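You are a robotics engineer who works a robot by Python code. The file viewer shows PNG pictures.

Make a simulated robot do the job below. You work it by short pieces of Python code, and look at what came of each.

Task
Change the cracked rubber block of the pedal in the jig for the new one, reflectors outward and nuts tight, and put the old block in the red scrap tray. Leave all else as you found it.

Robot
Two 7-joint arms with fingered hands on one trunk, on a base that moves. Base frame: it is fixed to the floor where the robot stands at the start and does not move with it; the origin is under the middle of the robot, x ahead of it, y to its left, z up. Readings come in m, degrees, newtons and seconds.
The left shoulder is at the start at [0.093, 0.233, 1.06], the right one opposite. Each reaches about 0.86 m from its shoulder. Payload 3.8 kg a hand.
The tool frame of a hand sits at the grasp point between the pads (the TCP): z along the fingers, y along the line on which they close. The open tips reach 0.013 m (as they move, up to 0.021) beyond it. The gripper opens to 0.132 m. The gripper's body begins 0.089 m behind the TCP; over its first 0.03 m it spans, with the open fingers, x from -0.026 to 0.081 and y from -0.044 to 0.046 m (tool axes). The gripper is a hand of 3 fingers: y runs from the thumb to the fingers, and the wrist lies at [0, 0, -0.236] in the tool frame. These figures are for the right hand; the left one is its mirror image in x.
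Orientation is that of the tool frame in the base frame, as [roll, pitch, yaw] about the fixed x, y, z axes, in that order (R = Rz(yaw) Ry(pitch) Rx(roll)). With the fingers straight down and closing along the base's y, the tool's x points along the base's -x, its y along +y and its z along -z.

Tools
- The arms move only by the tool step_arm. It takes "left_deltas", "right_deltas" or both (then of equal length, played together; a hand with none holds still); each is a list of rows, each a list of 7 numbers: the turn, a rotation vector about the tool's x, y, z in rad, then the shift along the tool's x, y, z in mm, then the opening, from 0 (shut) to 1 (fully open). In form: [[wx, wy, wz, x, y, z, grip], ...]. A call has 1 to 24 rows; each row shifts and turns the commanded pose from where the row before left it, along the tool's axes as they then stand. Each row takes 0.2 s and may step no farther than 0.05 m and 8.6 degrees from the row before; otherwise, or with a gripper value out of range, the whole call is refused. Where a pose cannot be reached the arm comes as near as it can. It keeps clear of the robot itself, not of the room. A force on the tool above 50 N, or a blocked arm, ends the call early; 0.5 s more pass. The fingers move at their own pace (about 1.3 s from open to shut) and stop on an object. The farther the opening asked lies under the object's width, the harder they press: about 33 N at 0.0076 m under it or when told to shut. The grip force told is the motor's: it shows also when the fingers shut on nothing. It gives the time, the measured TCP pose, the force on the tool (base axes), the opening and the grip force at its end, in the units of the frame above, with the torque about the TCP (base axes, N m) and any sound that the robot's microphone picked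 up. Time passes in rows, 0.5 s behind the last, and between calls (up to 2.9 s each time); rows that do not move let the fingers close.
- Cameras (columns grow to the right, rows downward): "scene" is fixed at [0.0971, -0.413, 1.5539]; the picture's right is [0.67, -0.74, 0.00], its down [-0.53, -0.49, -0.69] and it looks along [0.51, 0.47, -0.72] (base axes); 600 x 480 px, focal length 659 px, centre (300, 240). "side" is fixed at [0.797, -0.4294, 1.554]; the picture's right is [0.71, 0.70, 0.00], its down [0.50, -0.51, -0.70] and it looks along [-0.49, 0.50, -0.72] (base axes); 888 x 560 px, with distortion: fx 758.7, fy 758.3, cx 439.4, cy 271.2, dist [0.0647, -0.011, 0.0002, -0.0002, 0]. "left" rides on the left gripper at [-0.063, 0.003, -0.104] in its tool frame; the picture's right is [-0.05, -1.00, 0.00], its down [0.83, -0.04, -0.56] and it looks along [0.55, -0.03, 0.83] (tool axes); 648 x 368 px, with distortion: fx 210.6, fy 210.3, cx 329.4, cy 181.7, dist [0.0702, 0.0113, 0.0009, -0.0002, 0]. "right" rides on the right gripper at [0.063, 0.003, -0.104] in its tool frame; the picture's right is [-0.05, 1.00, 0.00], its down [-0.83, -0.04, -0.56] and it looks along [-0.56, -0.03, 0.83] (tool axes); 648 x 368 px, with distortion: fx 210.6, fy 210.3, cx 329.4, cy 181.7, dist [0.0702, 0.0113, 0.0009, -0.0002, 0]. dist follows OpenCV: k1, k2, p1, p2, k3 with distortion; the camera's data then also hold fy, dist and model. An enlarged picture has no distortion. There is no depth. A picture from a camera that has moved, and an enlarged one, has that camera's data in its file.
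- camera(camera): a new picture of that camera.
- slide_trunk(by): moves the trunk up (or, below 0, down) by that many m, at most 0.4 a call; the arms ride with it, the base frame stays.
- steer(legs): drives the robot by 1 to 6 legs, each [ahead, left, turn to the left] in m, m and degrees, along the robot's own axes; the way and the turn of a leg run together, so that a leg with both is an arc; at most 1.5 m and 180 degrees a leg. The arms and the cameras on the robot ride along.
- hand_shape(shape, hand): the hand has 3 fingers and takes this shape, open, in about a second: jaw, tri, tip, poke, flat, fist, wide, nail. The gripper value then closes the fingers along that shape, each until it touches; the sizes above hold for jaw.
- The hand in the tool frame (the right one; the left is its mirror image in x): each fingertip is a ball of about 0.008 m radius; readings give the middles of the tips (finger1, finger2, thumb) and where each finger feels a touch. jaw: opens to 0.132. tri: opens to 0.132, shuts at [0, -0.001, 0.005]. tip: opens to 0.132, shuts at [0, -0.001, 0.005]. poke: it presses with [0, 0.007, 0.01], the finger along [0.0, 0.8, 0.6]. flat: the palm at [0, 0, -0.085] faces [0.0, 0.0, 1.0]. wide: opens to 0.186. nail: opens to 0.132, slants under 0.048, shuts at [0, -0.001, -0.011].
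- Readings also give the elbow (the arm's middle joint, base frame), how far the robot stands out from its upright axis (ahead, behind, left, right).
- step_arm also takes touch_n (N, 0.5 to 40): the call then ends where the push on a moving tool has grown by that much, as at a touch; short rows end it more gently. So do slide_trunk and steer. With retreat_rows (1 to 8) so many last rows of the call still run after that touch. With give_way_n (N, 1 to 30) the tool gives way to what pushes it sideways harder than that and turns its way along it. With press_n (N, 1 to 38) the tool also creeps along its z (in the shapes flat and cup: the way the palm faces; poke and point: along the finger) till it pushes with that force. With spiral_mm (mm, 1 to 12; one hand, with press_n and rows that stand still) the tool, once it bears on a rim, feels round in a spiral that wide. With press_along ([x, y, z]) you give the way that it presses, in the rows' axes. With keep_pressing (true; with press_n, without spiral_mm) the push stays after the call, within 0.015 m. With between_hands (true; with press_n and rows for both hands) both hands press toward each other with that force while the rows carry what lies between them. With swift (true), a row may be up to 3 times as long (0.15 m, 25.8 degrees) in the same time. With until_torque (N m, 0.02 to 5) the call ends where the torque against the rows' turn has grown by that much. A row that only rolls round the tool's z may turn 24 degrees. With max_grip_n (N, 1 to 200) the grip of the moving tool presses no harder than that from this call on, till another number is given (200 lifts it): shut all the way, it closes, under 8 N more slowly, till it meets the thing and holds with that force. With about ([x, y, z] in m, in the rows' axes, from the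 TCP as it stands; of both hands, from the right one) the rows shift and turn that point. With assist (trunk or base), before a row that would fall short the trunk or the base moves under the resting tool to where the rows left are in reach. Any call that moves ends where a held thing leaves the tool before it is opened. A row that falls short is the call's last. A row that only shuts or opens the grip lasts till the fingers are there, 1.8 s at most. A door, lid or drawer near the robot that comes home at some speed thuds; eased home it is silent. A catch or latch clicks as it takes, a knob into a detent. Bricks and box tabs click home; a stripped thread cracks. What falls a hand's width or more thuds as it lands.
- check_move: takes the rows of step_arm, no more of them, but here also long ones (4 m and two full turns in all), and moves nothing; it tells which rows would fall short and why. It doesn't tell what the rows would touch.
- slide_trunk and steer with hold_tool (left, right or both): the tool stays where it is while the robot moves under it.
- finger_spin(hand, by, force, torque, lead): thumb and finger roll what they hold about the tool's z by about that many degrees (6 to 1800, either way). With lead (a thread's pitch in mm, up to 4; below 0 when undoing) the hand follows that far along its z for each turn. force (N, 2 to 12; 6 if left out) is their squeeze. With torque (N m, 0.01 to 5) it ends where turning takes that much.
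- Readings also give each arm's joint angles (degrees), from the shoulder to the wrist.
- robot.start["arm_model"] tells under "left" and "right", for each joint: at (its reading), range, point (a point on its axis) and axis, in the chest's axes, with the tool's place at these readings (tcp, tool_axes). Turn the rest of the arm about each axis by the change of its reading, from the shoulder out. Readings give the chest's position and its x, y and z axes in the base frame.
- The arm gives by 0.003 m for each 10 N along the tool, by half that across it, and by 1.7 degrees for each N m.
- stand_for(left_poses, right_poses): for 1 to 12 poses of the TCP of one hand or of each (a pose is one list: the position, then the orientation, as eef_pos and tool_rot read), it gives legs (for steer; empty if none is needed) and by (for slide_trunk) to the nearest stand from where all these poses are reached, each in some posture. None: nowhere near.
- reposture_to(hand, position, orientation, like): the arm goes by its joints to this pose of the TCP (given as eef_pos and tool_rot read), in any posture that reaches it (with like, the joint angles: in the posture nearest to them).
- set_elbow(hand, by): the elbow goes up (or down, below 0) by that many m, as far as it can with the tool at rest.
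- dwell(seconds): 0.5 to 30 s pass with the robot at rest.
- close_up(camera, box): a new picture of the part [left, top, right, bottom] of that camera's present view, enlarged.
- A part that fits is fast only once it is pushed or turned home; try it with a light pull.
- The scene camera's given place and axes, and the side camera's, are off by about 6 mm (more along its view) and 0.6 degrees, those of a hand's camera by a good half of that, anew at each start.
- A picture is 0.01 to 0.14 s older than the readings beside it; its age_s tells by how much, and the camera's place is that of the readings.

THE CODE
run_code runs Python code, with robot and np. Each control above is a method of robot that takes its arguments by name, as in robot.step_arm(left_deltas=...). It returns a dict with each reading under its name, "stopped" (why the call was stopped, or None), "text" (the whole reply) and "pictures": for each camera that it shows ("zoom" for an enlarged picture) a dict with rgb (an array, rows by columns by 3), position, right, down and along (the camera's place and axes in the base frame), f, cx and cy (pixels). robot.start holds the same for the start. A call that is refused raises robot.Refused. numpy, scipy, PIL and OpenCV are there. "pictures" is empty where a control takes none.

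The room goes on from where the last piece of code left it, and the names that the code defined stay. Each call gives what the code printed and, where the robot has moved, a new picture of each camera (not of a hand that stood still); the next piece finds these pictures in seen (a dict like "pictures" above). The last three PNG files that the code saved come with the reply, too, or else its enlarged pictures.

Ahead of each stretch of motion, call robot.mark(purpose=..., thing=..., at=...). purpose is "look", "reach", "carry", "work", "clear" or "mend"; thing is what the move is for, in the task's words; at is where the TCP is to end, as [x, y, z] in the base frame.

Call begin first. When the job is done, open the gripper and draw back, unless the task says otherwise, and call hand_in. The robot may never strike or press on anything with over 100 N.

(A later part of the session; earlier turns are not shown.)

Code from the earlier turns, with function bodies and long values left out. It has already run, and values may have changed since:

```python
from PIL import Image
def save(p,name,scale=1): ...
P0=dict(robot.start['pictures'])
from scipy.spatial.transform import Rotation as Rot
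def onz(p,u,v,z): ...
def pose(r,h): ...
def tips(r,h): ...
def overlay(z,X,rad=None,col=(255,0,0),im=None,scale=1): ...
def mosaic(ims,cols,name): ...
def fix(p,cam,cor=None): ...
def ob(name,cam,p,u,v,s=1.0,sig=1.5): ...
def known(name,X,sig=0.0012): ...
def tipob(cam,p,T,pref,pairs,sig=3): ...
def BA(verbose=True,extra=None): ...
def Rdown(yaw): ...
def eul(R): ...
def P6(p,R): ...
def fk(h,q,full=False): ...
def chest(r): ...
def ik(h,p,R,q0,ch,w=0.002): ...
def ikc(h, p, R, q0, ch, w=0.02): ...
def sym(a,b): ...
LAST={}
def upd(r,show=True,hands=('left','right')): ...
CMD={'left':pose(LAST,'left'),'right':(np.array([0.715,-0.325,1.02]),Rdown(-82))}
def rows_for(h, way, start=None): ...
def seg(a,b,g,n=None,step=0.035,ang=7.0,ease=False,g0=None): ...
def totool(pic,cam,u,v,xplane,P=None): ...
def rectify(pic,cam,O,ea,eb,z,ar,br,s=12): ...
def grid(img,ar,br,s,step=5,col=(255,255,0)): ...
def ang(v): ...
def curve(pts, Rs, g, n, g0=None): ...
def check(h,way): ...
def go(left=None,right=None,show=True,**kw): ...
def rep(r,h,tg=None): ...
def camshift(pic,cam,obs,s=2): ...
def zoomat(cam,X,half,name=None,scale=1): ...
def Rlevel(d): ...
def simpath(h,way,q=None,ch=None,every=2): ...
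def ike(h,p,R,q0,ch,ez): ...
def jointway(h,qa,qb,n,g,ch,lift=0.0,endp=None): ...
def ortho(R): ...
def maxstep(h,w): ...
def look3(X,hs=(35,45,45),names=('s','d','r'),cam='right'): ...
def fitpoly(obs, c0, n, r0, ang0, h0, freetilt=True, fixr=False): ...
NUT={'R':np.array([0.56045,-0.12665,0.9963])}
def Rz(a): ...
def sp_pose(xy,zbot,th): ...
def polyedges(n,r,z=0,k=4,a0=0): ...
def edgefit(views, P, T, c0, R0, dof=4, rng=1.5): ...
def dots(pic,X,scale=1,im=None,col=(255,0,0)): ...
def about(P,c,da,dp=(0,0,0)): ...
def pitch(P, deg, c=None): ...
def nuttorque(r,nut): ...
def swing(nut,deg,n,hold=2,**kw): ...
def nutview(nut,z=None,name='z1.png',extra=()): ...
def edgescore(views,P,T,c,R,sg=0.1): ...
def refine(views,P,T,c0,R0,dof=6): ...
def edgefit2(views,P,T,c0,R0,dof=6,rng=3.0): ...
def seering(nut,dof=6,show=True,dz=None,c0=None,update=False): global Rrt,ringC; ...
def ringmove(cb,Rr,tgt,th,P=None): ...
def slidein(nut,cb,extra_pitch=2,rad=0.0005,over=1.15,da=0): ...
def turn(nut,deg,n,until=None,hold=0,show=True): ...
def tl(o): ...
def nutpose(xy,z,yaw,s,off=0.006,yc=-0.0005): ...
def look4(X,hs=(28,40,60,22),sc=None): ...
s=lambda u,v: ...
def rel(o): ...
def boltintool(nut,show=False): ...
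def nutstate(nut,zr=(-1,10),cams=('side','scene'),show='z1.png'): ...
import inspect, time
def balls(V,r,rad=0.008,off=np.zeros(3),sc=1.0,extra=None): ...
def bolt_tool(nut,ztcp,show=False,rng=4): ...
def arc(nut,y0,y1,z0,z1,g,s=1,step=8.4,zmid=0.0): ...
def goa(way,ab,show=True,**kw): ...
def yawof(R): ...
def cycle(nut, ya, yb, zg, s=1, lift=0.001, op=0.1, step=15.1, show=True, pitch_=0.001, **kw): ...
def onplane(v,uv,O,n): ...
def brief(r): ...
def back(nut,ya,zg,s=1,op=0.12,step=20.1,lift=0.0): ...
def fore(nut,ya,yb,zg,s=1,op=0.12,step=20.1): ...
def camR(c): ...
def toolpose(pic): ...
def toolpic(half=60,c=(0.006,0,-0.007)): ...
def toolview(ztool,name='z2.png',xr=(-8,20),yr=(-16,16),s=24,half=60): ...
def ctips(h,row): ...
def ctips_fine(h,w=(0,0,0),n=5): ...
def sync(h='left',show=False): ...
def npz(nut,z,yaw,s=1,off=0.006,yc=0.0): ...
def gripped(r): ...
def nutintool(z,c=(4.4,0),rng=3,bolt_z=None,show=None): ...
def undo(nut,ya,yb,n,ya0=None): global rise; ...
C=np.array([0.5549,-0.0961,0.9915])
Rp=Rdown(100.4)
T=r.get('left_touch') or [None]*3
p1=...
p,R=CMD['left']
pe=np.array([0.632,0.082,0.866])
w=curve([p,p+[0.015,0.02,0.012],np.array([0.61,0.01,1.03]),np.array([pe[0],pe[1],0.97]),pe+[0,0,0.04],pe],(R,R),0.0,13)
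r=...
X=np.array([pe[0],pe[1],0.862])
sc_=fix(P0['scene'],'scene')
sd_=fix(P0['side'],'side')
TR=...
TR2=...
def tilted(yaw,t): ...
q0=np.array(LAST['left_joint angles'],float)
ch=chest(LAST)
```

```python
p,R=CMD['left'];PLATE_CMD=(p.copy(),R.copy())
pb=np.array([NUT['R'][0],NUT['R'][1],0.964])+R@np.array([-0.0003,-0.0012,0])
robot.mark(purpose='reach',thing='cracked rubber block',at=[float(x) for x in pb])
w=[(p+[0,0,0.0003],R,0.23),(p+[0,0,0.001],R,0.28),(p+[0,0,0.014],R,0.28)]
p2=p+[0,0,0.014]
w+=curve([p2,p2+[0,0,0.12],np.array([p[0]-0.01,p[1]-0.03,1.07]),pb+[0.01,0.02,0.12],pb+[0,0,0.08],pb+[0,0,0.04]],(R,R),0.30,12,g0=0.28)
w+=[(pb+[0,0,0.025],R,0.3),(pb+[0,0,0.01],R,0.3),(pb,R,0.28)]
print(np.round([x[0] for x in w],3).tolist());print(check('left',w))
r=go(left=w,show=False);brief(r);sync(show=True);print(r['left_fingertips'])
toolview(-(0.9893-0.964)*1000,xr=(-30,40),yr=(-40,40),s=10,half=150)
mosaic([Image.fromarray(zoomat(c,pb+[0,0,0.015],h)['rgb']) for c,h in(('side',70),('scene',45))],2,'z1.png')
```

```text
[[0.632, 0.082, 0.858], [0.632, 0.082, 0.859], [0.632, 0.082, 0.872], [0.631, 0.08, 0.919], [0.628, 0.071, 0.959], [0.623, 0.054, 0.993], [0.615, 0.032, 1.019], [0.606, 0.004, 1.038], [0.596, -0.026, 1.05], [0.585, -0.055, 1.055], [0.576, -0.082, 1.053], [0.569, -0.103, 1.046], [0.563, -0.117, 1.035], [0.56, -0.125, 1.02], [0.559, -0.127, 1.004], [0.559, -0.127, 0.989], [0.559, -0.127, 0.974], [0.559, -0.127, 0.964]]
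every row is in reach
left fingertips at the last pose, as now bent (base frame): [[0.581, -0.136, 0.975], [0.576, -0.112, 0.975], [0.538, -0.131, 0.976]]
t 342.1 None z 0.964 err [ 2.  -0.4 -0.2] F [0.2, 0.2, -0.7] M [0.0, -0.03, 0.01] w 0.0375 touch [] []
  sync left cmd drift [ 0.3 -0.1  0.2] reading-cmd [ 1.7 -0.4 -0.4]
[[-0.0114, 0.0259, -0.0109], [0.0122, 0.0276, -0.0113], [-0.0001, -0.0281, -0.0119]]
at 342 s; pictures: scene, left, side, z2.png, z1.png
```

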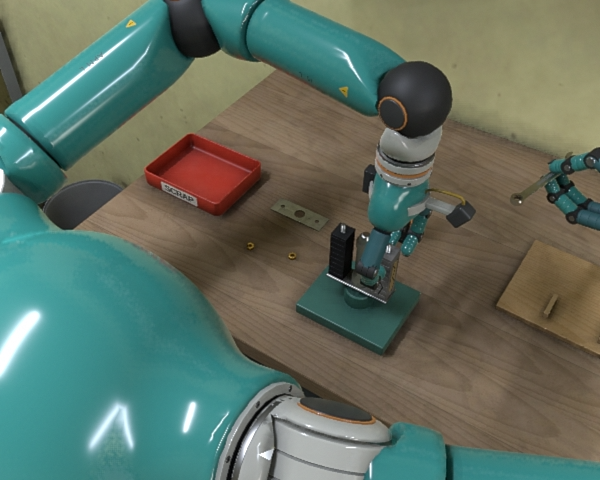

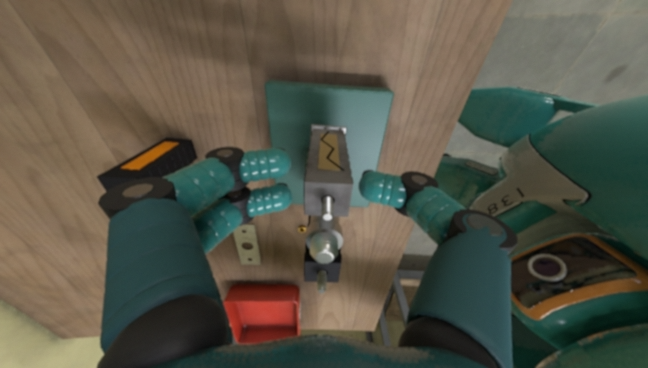

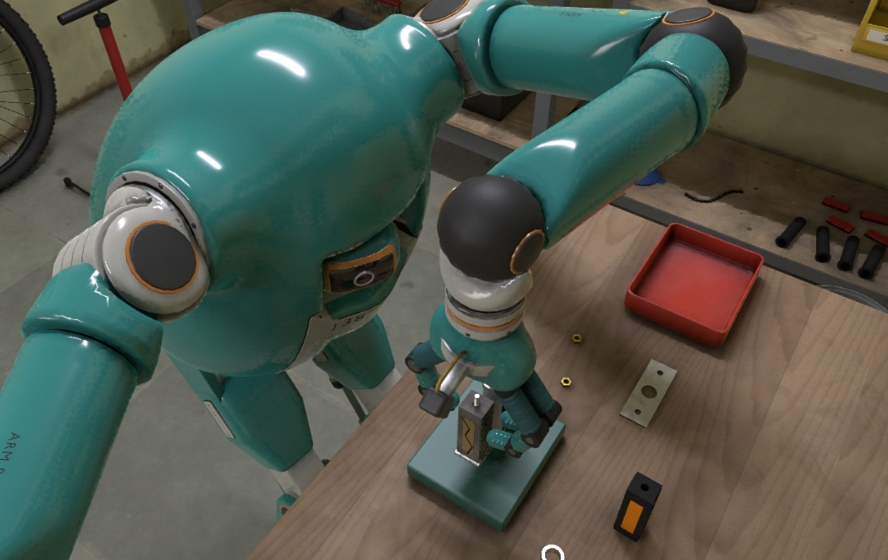

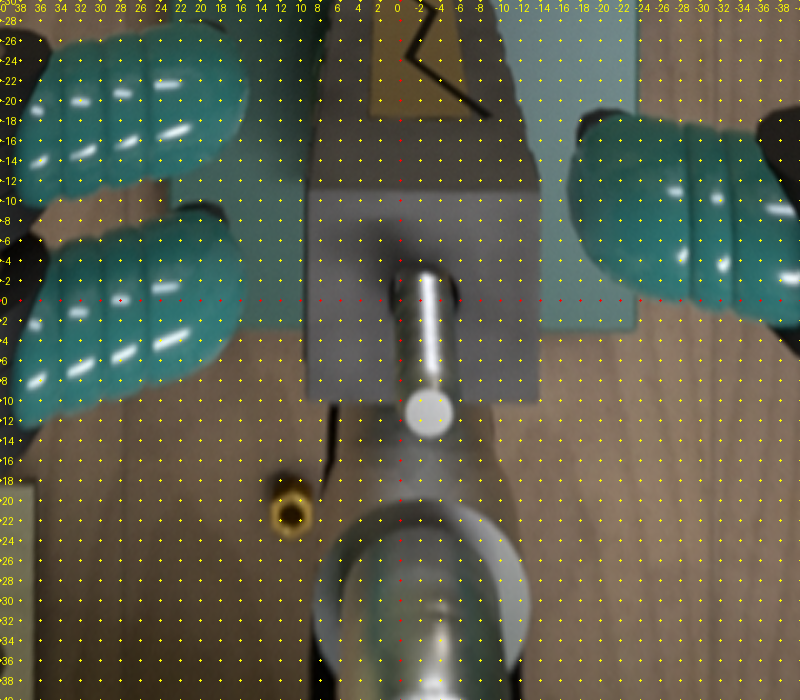

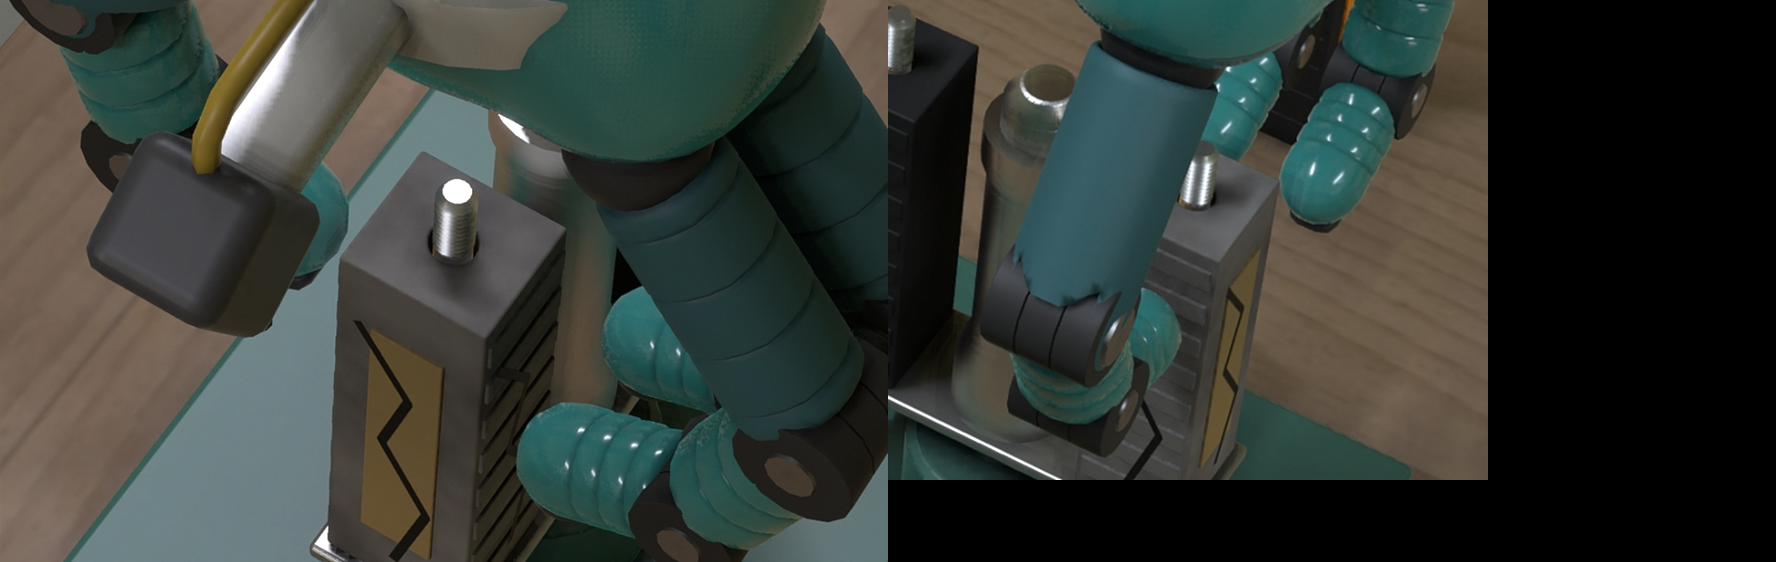

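```python
p,R=CMD['left'];p1=p+R@np.array([0.0009,-0.0014,0])
robot.mark(purpose='carry',thing='cracked rubber block',at=[0.584,0.27,0.91])
r=go(left=[(p1,R,0.24),(p1,R,0.0)],show=False,max_grip_n=8);brief(r);sync(show=True);print(r['left_fingertips'],r['left_finger_force'])
a=toolview(-(0.9893-0.964)*1000,None,xr=(-30,40),yr=(-30,30),s=9.9,half=150)
T=r.get('left_touch') or [None]*3
if all(t is not None for t in T):
    p1=CMD['left'][0];OLD_GRIP=p1.copy()
    r=go(left=[(p1+[0,0,z/1000],R,0.0) for z in(3,8,16,26,38,50,62,74,86,96)],show=False,touch_n=8);brief(r)
b=toolview(-(0.9893-0.964)*1000,None,xr=(-30,40),yr=(-30,30),s=9.9,half=150);mosaic([a,b],2,'z2.png')
X=np.array([*NUT['R'][:2],1.02])
mosaic([Image.fromarray(zoomat(c,X,h)['rgb']) for c,h in(('side',110),('scene',70))],2,'z1.png')
Image.fromarray(zoomat('right',X,70)['rgb']).rotate(-90,expand=True).save('z3.png')
```

```text
t 343.9 None z 0.9642 err [ 2.3 -0.5  0.4] F [1.5, 0.0, 0.0] M [0.0, 0.01, 0.03] w 0.0206 touch [(-9.2, 11.0, -11.5), (12.0, 11.3, -10.8), (0.0, -13.5, -13.6)] []
  sync left cmd drift [-0. -0.  0.] reading-cmd [ 2.3 -0.5  0.4]
[[-0.0119, 0.0169, -0.0111], [0.0119, 0.0169, -0.0106], [-0.0004, -0.0208, -0.0129]] 8.3
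t 348.2 None z 1.0602 err [ 1.  -1.  -1.3] F [-0.2, -0.6, -0.7] M [-0.01, -0.01, 0.01] w 0.0195 touch [(-9.7, 10.9, -10.8), (10.9, 9.7, -10.9), (-0.5, -13.1, -12.3)] []
at 348 s; pictures: scene, left, side, z2.png, z1.png, z3.png
```

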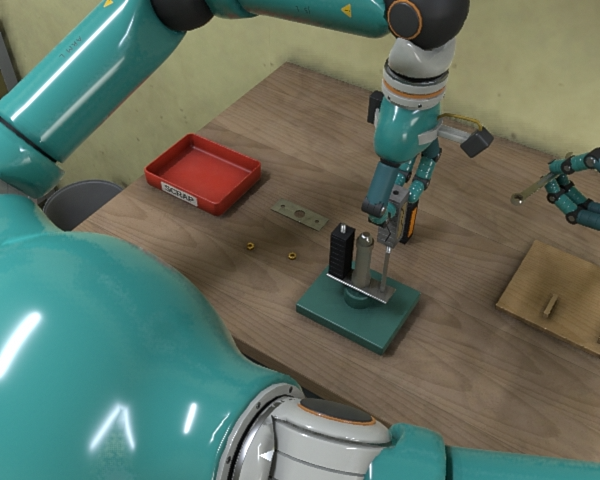

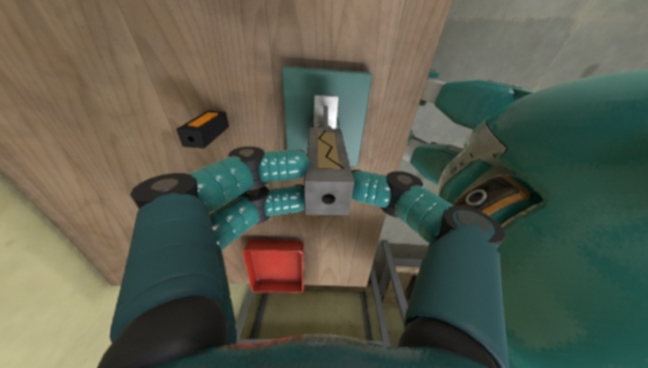

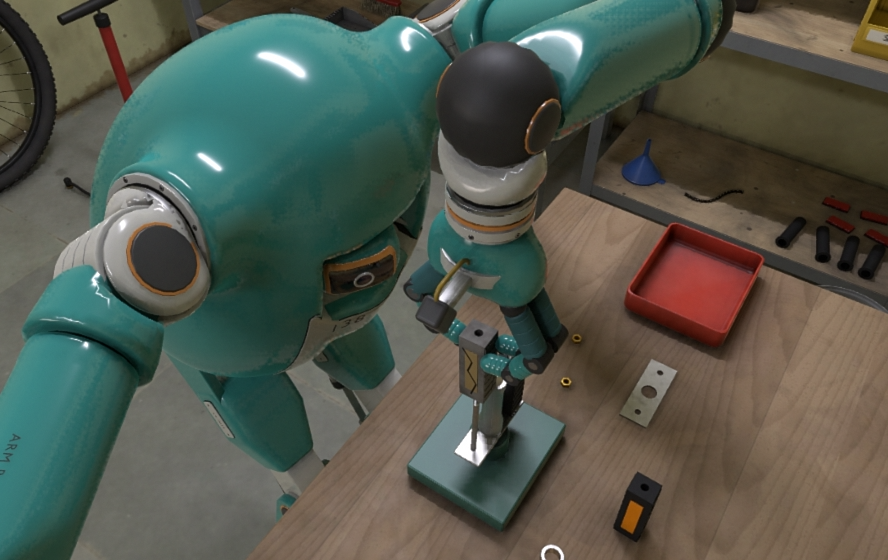

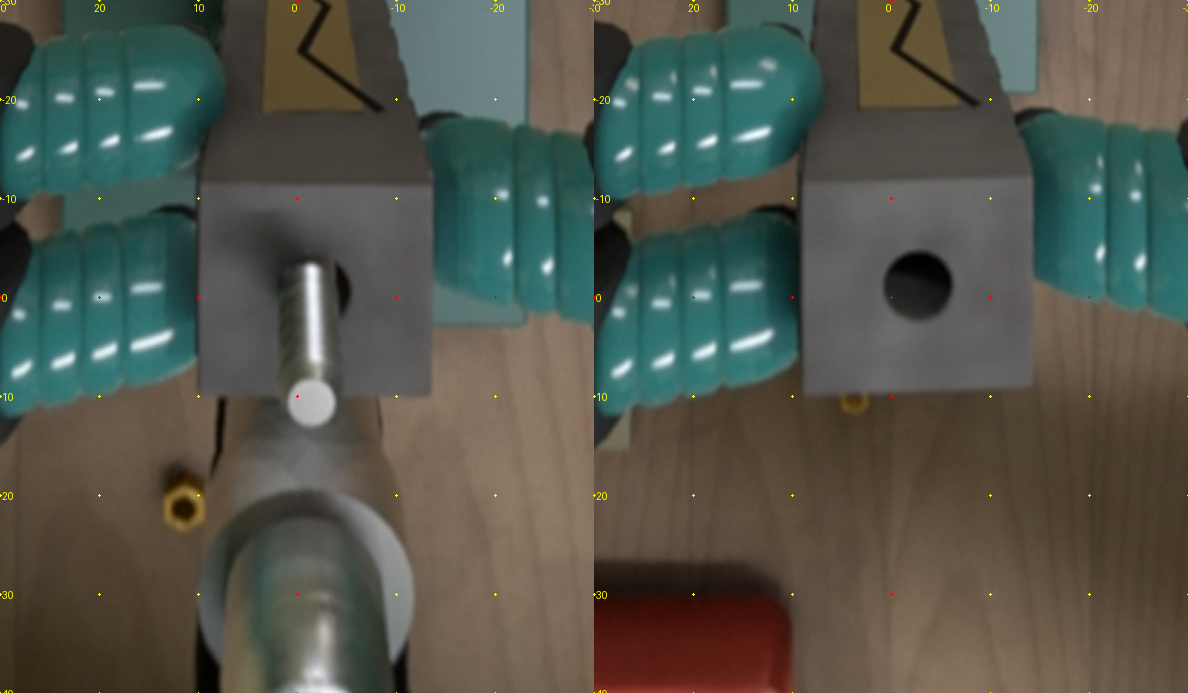

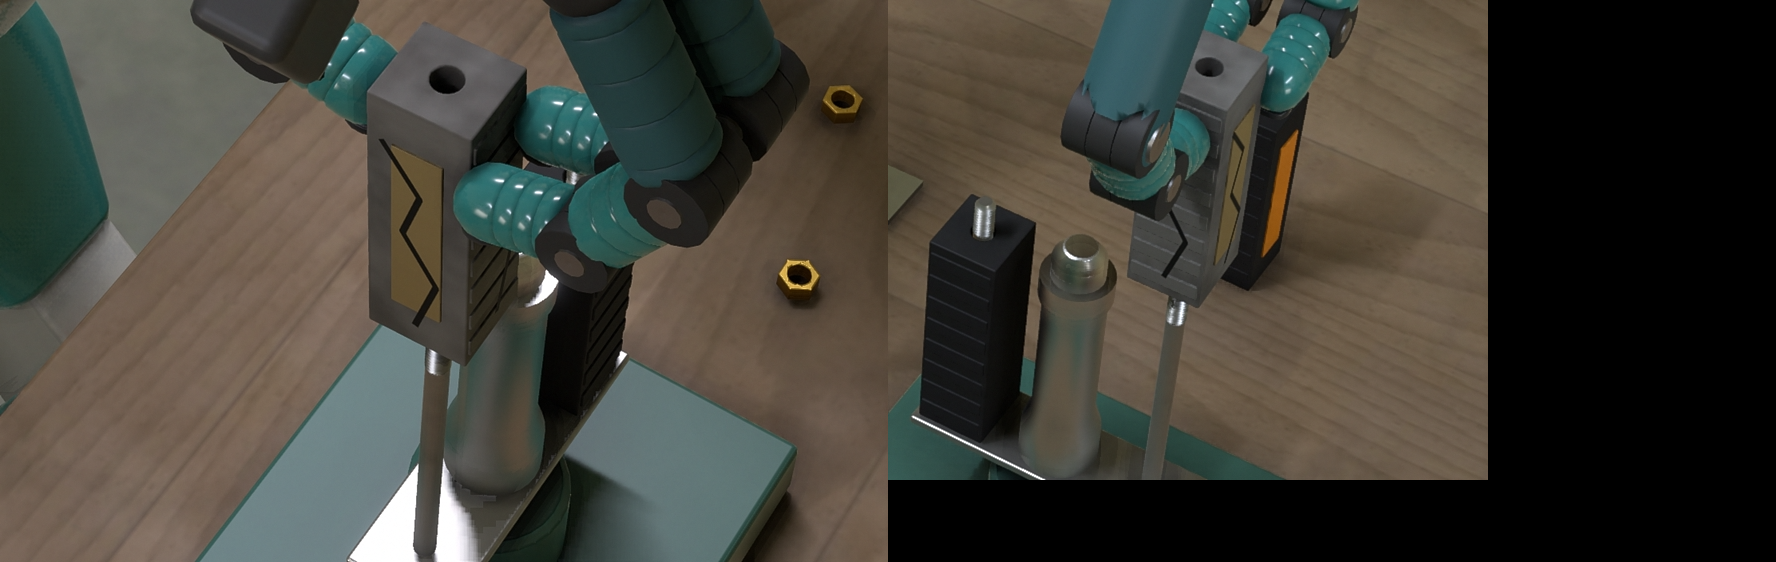

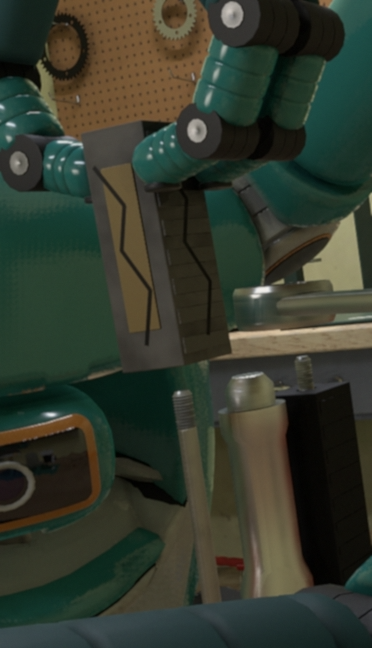

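```python
sync();p,R=CMD['left']
Rt=tilted(101,45);pe=np.array([0.586,0.240,0.916])
pts=[p,p+[0.005,0.05,0.025],np.array([0.58,0.08,1.08]),np.array([0.586,0.24,1.03]),pe+[0,0,0.05],pe]
w=curve(pts,(R,Rt),0.0,17)
print(np.round([x[0]+x[1]@[0.011,0,0.05] for x in w],3).tolist());print(check('left',w));q=simpath('left',w,every=2)
```

```text
[[0.558, -0.1, 1.016], [0.561, -0.078, 1.02], [0.564, -0.051, 1.021], [0.568, -0.021, 1.021], [0.571, 0.011, 1.018], [0.574, 0.043, 1.012], [0.577, 0.076, 1.005], [0.58, 0.106, 0.996], [0.583, 0.134, 0.986], [0.585, 0.158, 0.974], [0.586, 0.178, 0.96], [0.588, 0.194, 0.946], [0.589, 0.205, 0.931], [0.59, 0.212, 0.916], [0.59, 0.215, 0.901], [0.591, 0.215, 0.887], [0.591, 0.213, 0.873]]
every row is in reach
left fingertips at the last pose, as now bent (base frame): [[0.603, 0.243, 0.932], [0.599, 0.259, 0.915], [0.565, 0.245, 0.924]]
0 [ 0.56  -0.108  1.067] [145.  31. -69.  87. -62.  98. -82.] 0.0 elbow [0.52 0.19 1.23] wrist [ 0.56 -0.1   1.3 ]
2 [ 0.565 -0.055  1.072] [141.  43. -66.  98. -62.  95. -83.] 0.0 elbow [0.52 0.26 1.22] wrist [ 0.56 -0.02  1.31]
4 [0.571 0.011 1.069] [135.  57. -62. 107. -61.  93. -87.] 0.0 elbow [0.5  0.34 1.2 ] wrist [0.56 0.06 1.3 ]
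6 [0.576 0.081 1.056] [127.  71. -59. 114. -60.  89. -96.] 0.0 elbow [0.45 0.41 1.18] wrist [0.56 0.15 1.28]
8 [0.581 0.144 1.036] [ 118.   85.  -56.  117.  -57.   84. -109.] 0.0 elbow [0.4  0.47 1.16] wrist [0.56 0.24 1.25]
10 [0.584 0.193 1.009] [ 109.   96.  -57.  117.  -53.   77. -123.] 0.0 elbow [0.34 0.5  1.15] wrist [0.56 0.31 1.22]
12 [0.585 0.224 0.979] [ 102.  103.  -60.  117.  -48.   69. -137.] 0.0 elbow [0.3  0.51 1.15] wrist [0.56 0.35 1.17]
14 [0.586 0.238 0.947] [  96.  107.  -64.  117.  -42.   62. -149.] 0.0 elbow [0.29 0.51 1.14] wrist [0.56 0.39 1.13]
16 [0.586 0.24  0.916] [  90.  107.  -68.  116.  -36.   55. -160.] 0.0 elbow [0.28 0.51 1.14] wrist [0.55 0.4  1.08]
at 348 s; pictures: scene, side
```

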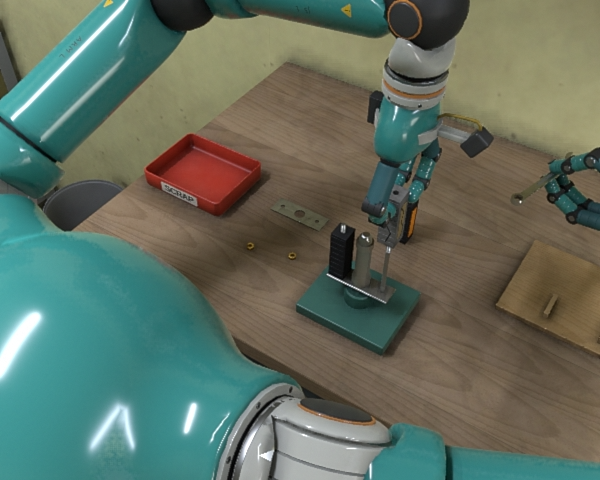

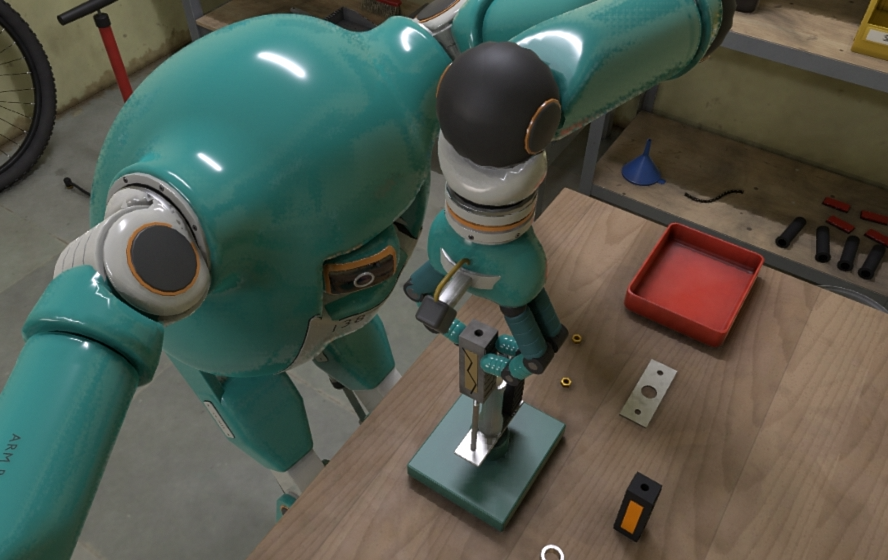

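```python
r=go(left=w,show=False);brief(r);print(r['left_joint angles'],r['left_elbow'])
if gripped(r) and not r['stopped']:
    r=go(left=[(pe-[0,0,z/1000],Rt,0.0) for z in(3,6,8,10,12,14,16)],touch_n=1.5,show=False);brief(r);sync(show=True)
X=np.array([0.584,0.25,0.88])
mosaic([Image.fromarray(zoomat(c,X,h)['rgb']) for c,h in(('side',130),('scene',85))],2,'z1.png')
```

```text
t 352.1 None z 0.916 err [ 2.6  1.1 -1.4] F [0.1, -0.2, -0.9] M [-0.01, -0.02, -0.01] w 0.0193 touch [(-10.7, 10.4, -10.7), (10.6, 11.4, -10.2), (0.1, -12.4, -13.0)] []
[86.4, 107.9, -61.3, 116.2, -36.0, 55.7, -159.1] [0.2778, 0.5125, 1.1324]
t 353.5 stopped in row 5 (left hand): the force on the tool changed by as much as was asked; the commanded pose now lies on the row's line, as far along as the tool got z 0.9082 err [-0.7  1.3  0. ] F [-1.4, 0.1, 0.2] M [0.02, 0.0, -0.01] w 0.0188 touch [(-10.7, 11.0, -10.5), (12.2, 10.6, -11.1), (-0.8, -12.7, -11.6)] []
  sync left cmd drift [-0.2  0.1  0.1] reading-cmd [-0.5  1.2 -0.1]
at 353 s; pictures: scene, left, side, z1.png
```

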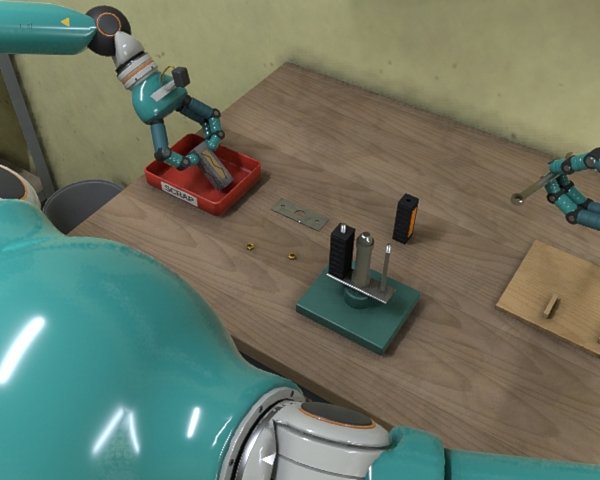

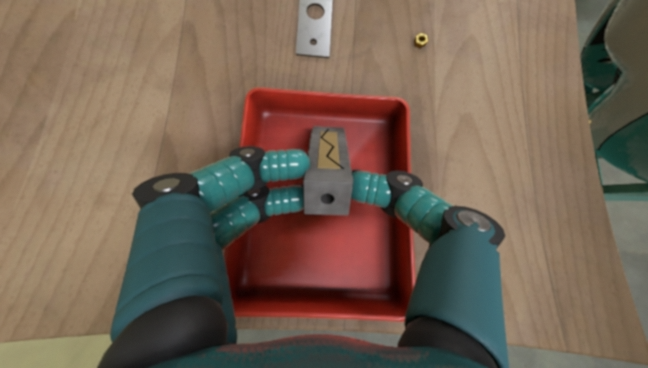

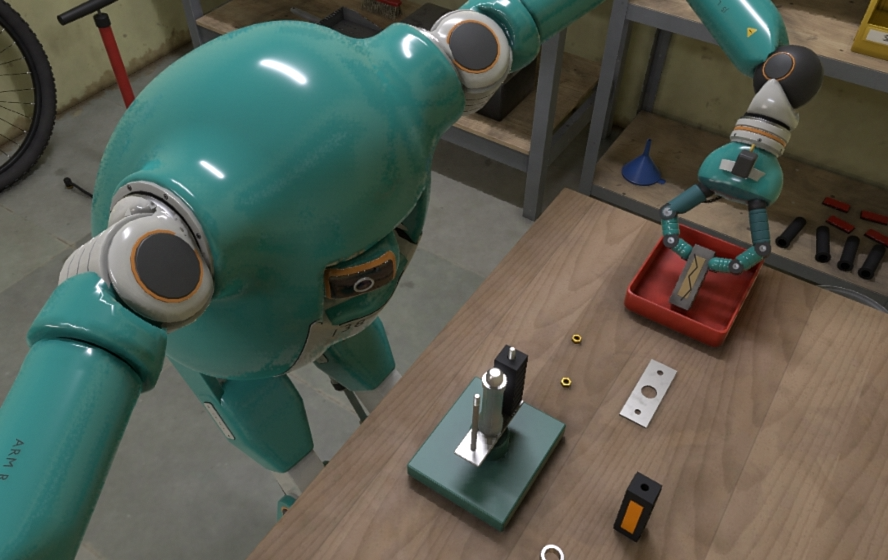

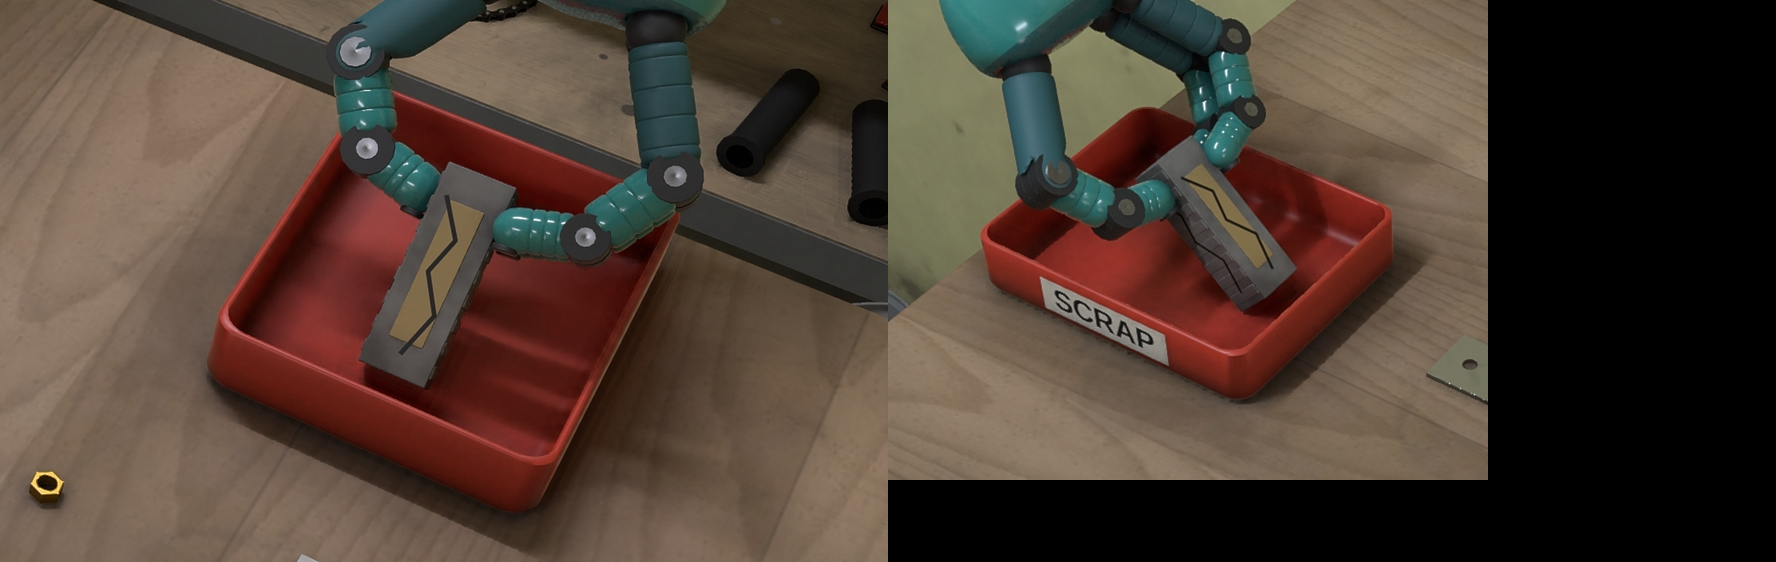

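```python
X=np.array([0.70,-0.06,0.92])
a=zoomat('side',X,70);b=zoomat('scene',X,40)
O=np.array([0.70,-0.06,0.935]);eb_=np.array([np.cos(np.radians(100.4)),np.sin(np.radians(100.4)),0]);ea_=np.array([eb_[1],-eb_[0],0])
ims=[grid(rectify(v,c,O,ea_,eb_,0.9355,(-20,20),(-20,20),16),(-20,20),(-20,20),16) for c,v in(('side',a),('scene',b))]
mosaic(ims,2,'z2.png');mosaic([Image.fromarray(a['rgb']),Image.fromarray(b['rgb'])],2,'z1.png')
X=np.array([0.555,-0.096,0.96])
save(zoomat('side',X,90),'z3.png',1.3)
```

```text
at 353 s; pictures: z2.png, z1.png, z3.png
```

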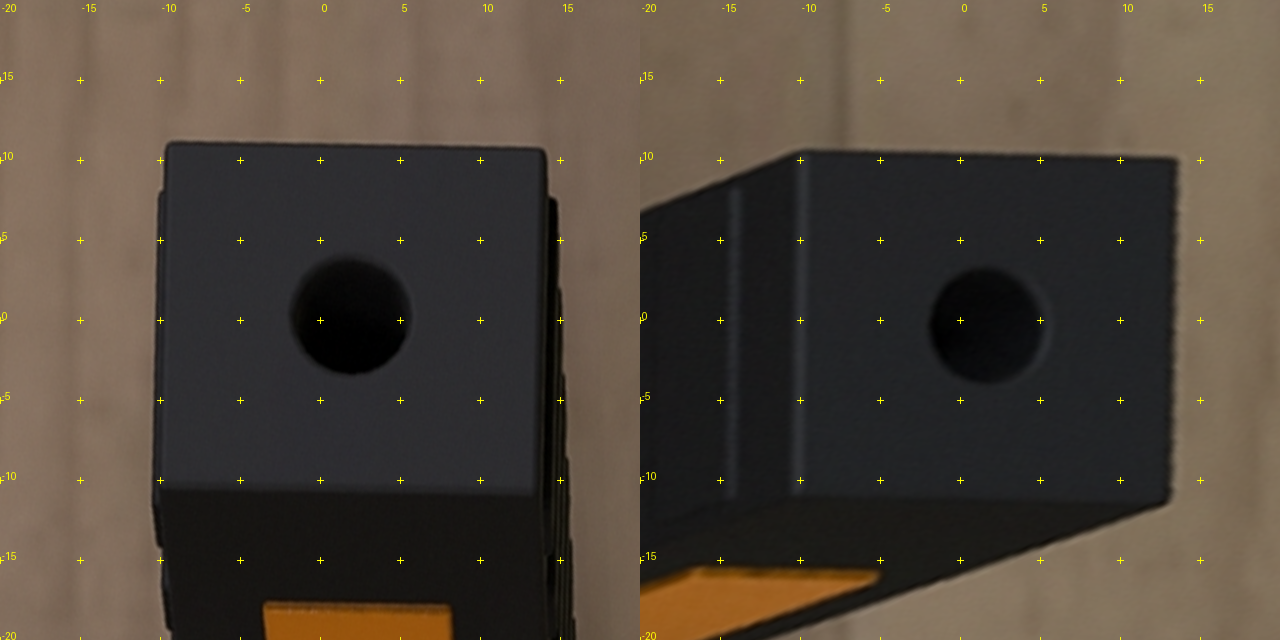

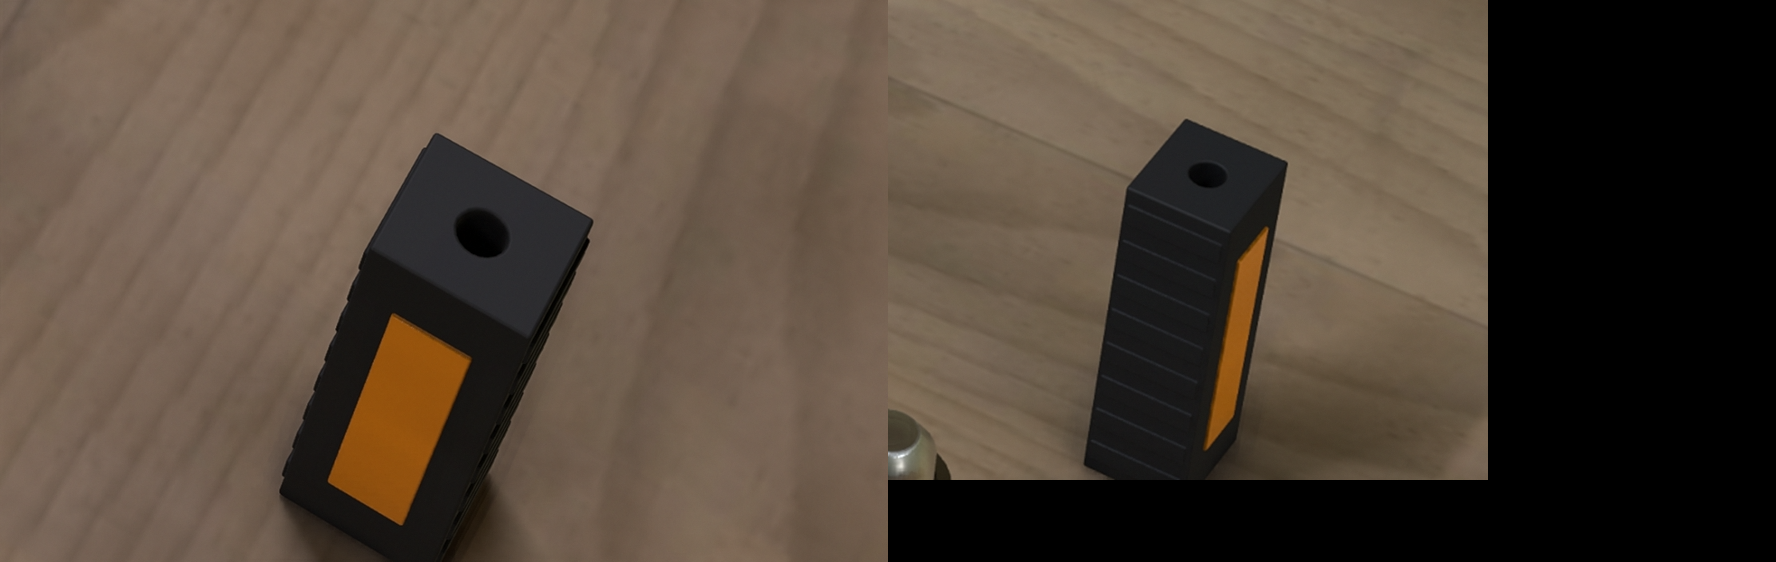

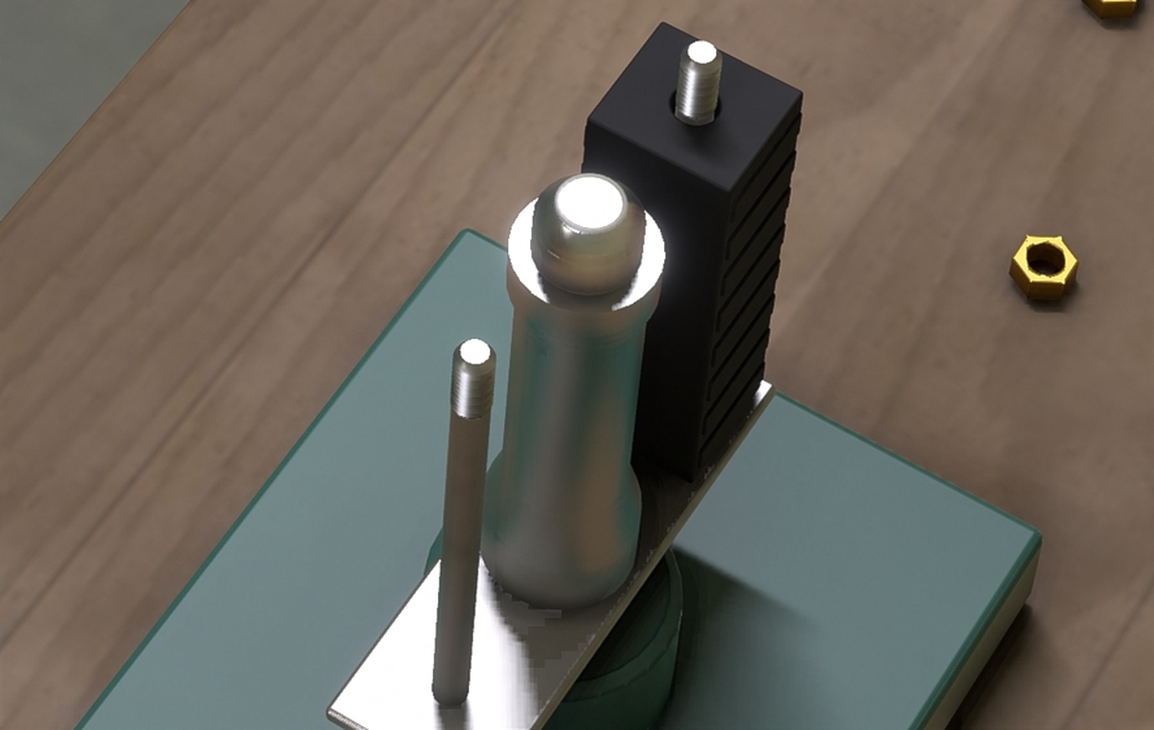

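```python
p,R=CMD['left']
robot.mark(purpose='clear',thing='cracked rubber block',at=[float(p[0]),float(p[1]),0.93])
r=go(left=[(p,R,0.33),(p,R,0.33),(p+[0,0.003,0.015],R,0.33)],show=False);brief(r)
p,R=CMD['left'];Rn=Rdown(99.3);pn=np.array([0.7019,-0.0597,0.910])+Rn@np.array([0,-0.0008,0])
robot.mark(purpose='reach',thing='new rubber block',at=[float(x) for x in pn])
w=curve([p,p+[0,0,0.07],np.array([0.64,0.12,1.02]),pn+[0,0.02,0.10],pn+[0,0,0.07],pn+[0,0,0.035]],(R,Rn),0.30,15,g0=0.33)
w+=[(pn+[0,0,0.021],Rn,0.3),(pn+[0,0,0.009],Rn,0.3),(pn,Rn,0.28)]
print(np.round([x[0] for x in w],3).tolist());print(check('left',w))
r=go(left=w,show=False);brief(r);sync(show=True);print(r['left_joint angles'])
toolview(-(0.9355-0.910)*1000,xr=(-30,40),yr=(-30,30),s=9.9,half=150)
X=np.array([0.584,0.25,0.88])
mosaic([Image.fromarray(zoomat(c,X,h)['rgb']) for c,h in(('side',130),('scene',85))],2,'z1.png')
```

```text
t 355.3 None z 0.9233 err [-0.3 -0.2  1.2] F [-0.3, 0.1, 0.2] M [0.07, -0.03, -0.01] w 0.042 touch [] []
[[0.588, 0.238, 0.945], [0.594, 0.223, 0.962], [0.604, 0.201, 0.977], [0.615, 0.174, 0.987], [0.628, 0.142, 0.995], [0.641, 0.109, 0.999], [0.654, 0.076, 1.001], [0.666, 0.044, 1.0], [0.677, 0.015, 0.997], [0.686, -0.01, 0.992], [0.693, -0.03, 0.985], [0.697, -0.044, 0.977], [0.7, -0.054, 0.967], [0.701, -0.059, 0.956], [0.701, -0.06, 0.945], [0.701, -0.06, 0.931], [0.701, -0.06, 0.919], [0.701, -0.06, 0.91]]
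every row is in reach
left fingertips at the last pose, as now bent (base frame): [[0.733, -0.067, 0.921], [0.729, -0.043, 0.921], [0.671, -0.065, 0.922]]
t 359.3 None z 0.91 err [ 2.3 -0.5  1.7] F [0.5, -0.7, -0.2] M [-0.02, 0.02, 0.01] w 0.0378 touch [] []
  sync left cmd drift [ 0.  -0.   0.7] reading-cmd [ 2.3 -0.4  1. ]
[126.7, 28.1, -75.6, 71.9, -81.0, 93.6, -103.9]
at 359 s; pictures: scene, left, side, z2.png, z1.png
```

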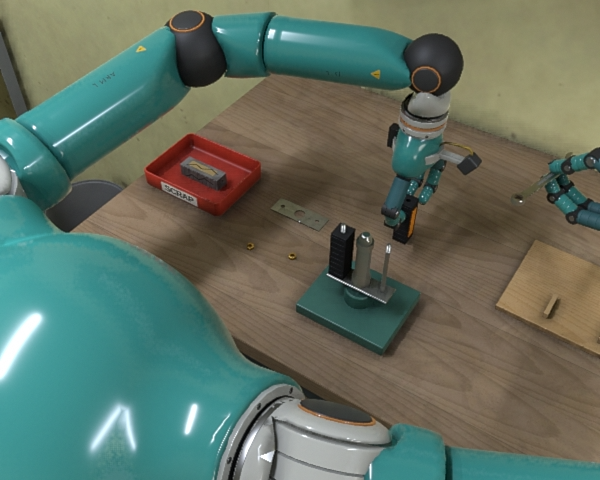

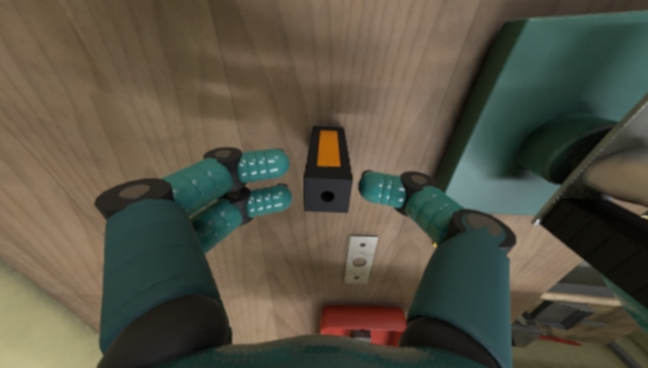

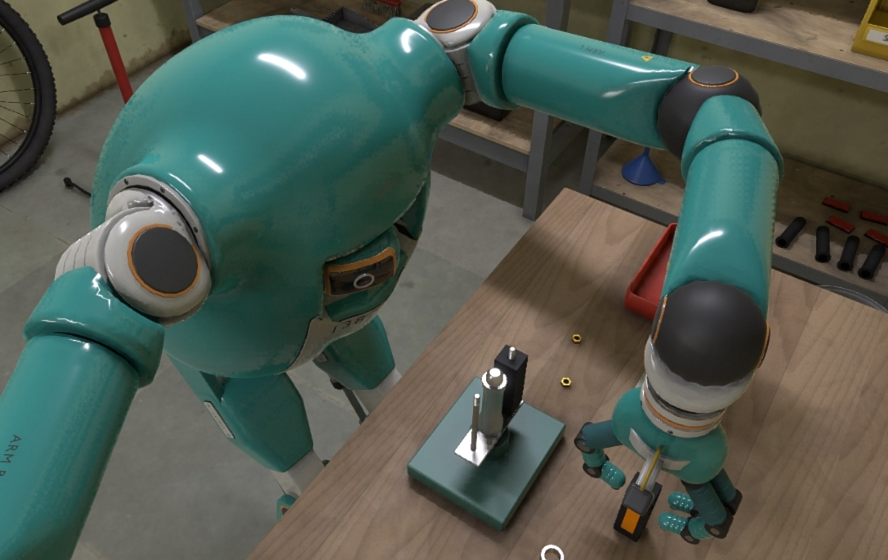

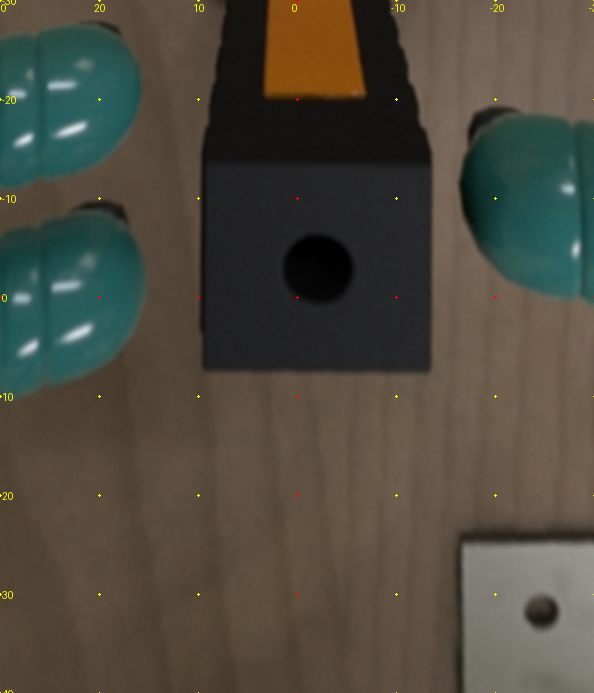

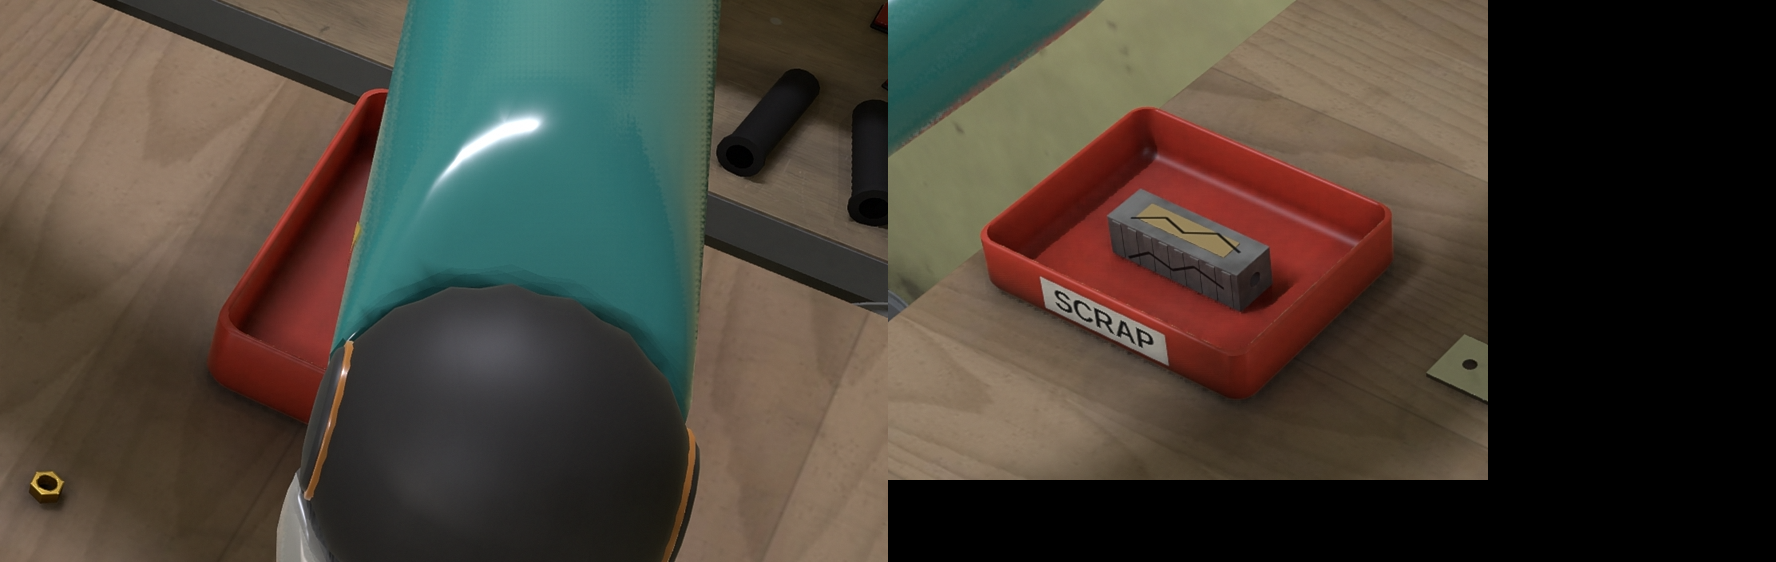

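```python
p,R=CMD['left'];p1=p+R@np.array([0.0003,0.0003,0.0012])
ph=np.array([NUT['R'][0],NUT['R'][1],1.057])+Rp@np.array([0,0.0003,0])
robot.mark(purpose='carry',thing='new rubber block',at=[float(ph[0]),float(ph[1]),0.964])
r=go(left=[(p1,R,0.24),(p1,R,0.0)],show=False,max_grip_n=8);brief(r);sync(show=True)
T=r.get('left_touch') or [None]*3
if all(t is not None for t in T):
    p1=CMD['left'][0]
    w=curve([p1,p1+[0,0,0.08],np.array([p1[0]-0.01,p1[1]-0.005,1.09]),ph+[0.03,0.012,0.03],ph+[0,0,0.015],ph],(R,Rp),0.0,14)
    print(np.round([x[0] for x in w],3).tolist())
    r=go(left=w,show=False);brief(r);sync(show=True)
toolview(-25,xr=(-30,40),yr=(-30,30),s=9.9,half=150)
X=np.array([*NUT['R'][:2],1.01])
VB={c:zoomat(c,X,h) for c,h in(('side',45),('scene',28),('right',36))}
save(VB['side'],'z1.png',1.3)
mosaic([Image.fromarray(VB['scene']['rgb']).resize((900,720)),Image.fromarray(VB['right']['rgb']).rotate(-90,expand=True)],2,'z3.png')
```

```text
t 360.9 None z 0.9095 err [0.2 1.4 2.1] F [-0.1, -0.4, -0.4] M [-0.03, 0.0, 0.03] w 0.0194 touch [(-11.0, 9.6, -10.2), (8.9, 10.8, -10.6), (-0.5, -14.4, -11.6)] []
  sync left cmd drift [ 0.   0.  -0.1] reading-cmd [0.2 1.4 2.2]
[[0.701, -0.06, 0.939], [0.697, -0.061, 0.968], [0.691, -0.065, 0.994], [0.682, -0.069, 1.018], [0.669, -0.075, 1.038], [0.654, -0.083, 1.053], [0.637, -0.091, 1.064], [0.62, -0.099, 1.071], [0.604, -0.107, 1.074], [0.589, -0.114, 1.074], [0.577, -0.12, 1.071], [0.568, -0.124, 1.067], [0.562, -0.126, 1.062], [0.561, -0.127, 1.057]]
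t 364.1 None z 1.057 err [ 0.3 -0.1 -0.5] F [0.2, 0.4, -0.8] M [0.03, -0.01, 0.01] w 0.019 touch [(-11.2, 10.4, -10.5), (8.2, 10.4, -11.5), (-0.4, -13.5, -11.8)] []
  sync left cmd drift [-0.1  0.2 -0.1] reading-cmd [ 0.4 -0.3 -0.4]
at 364 s; pictures: scene, left, side, z2.png, z1.png, z3.png
```

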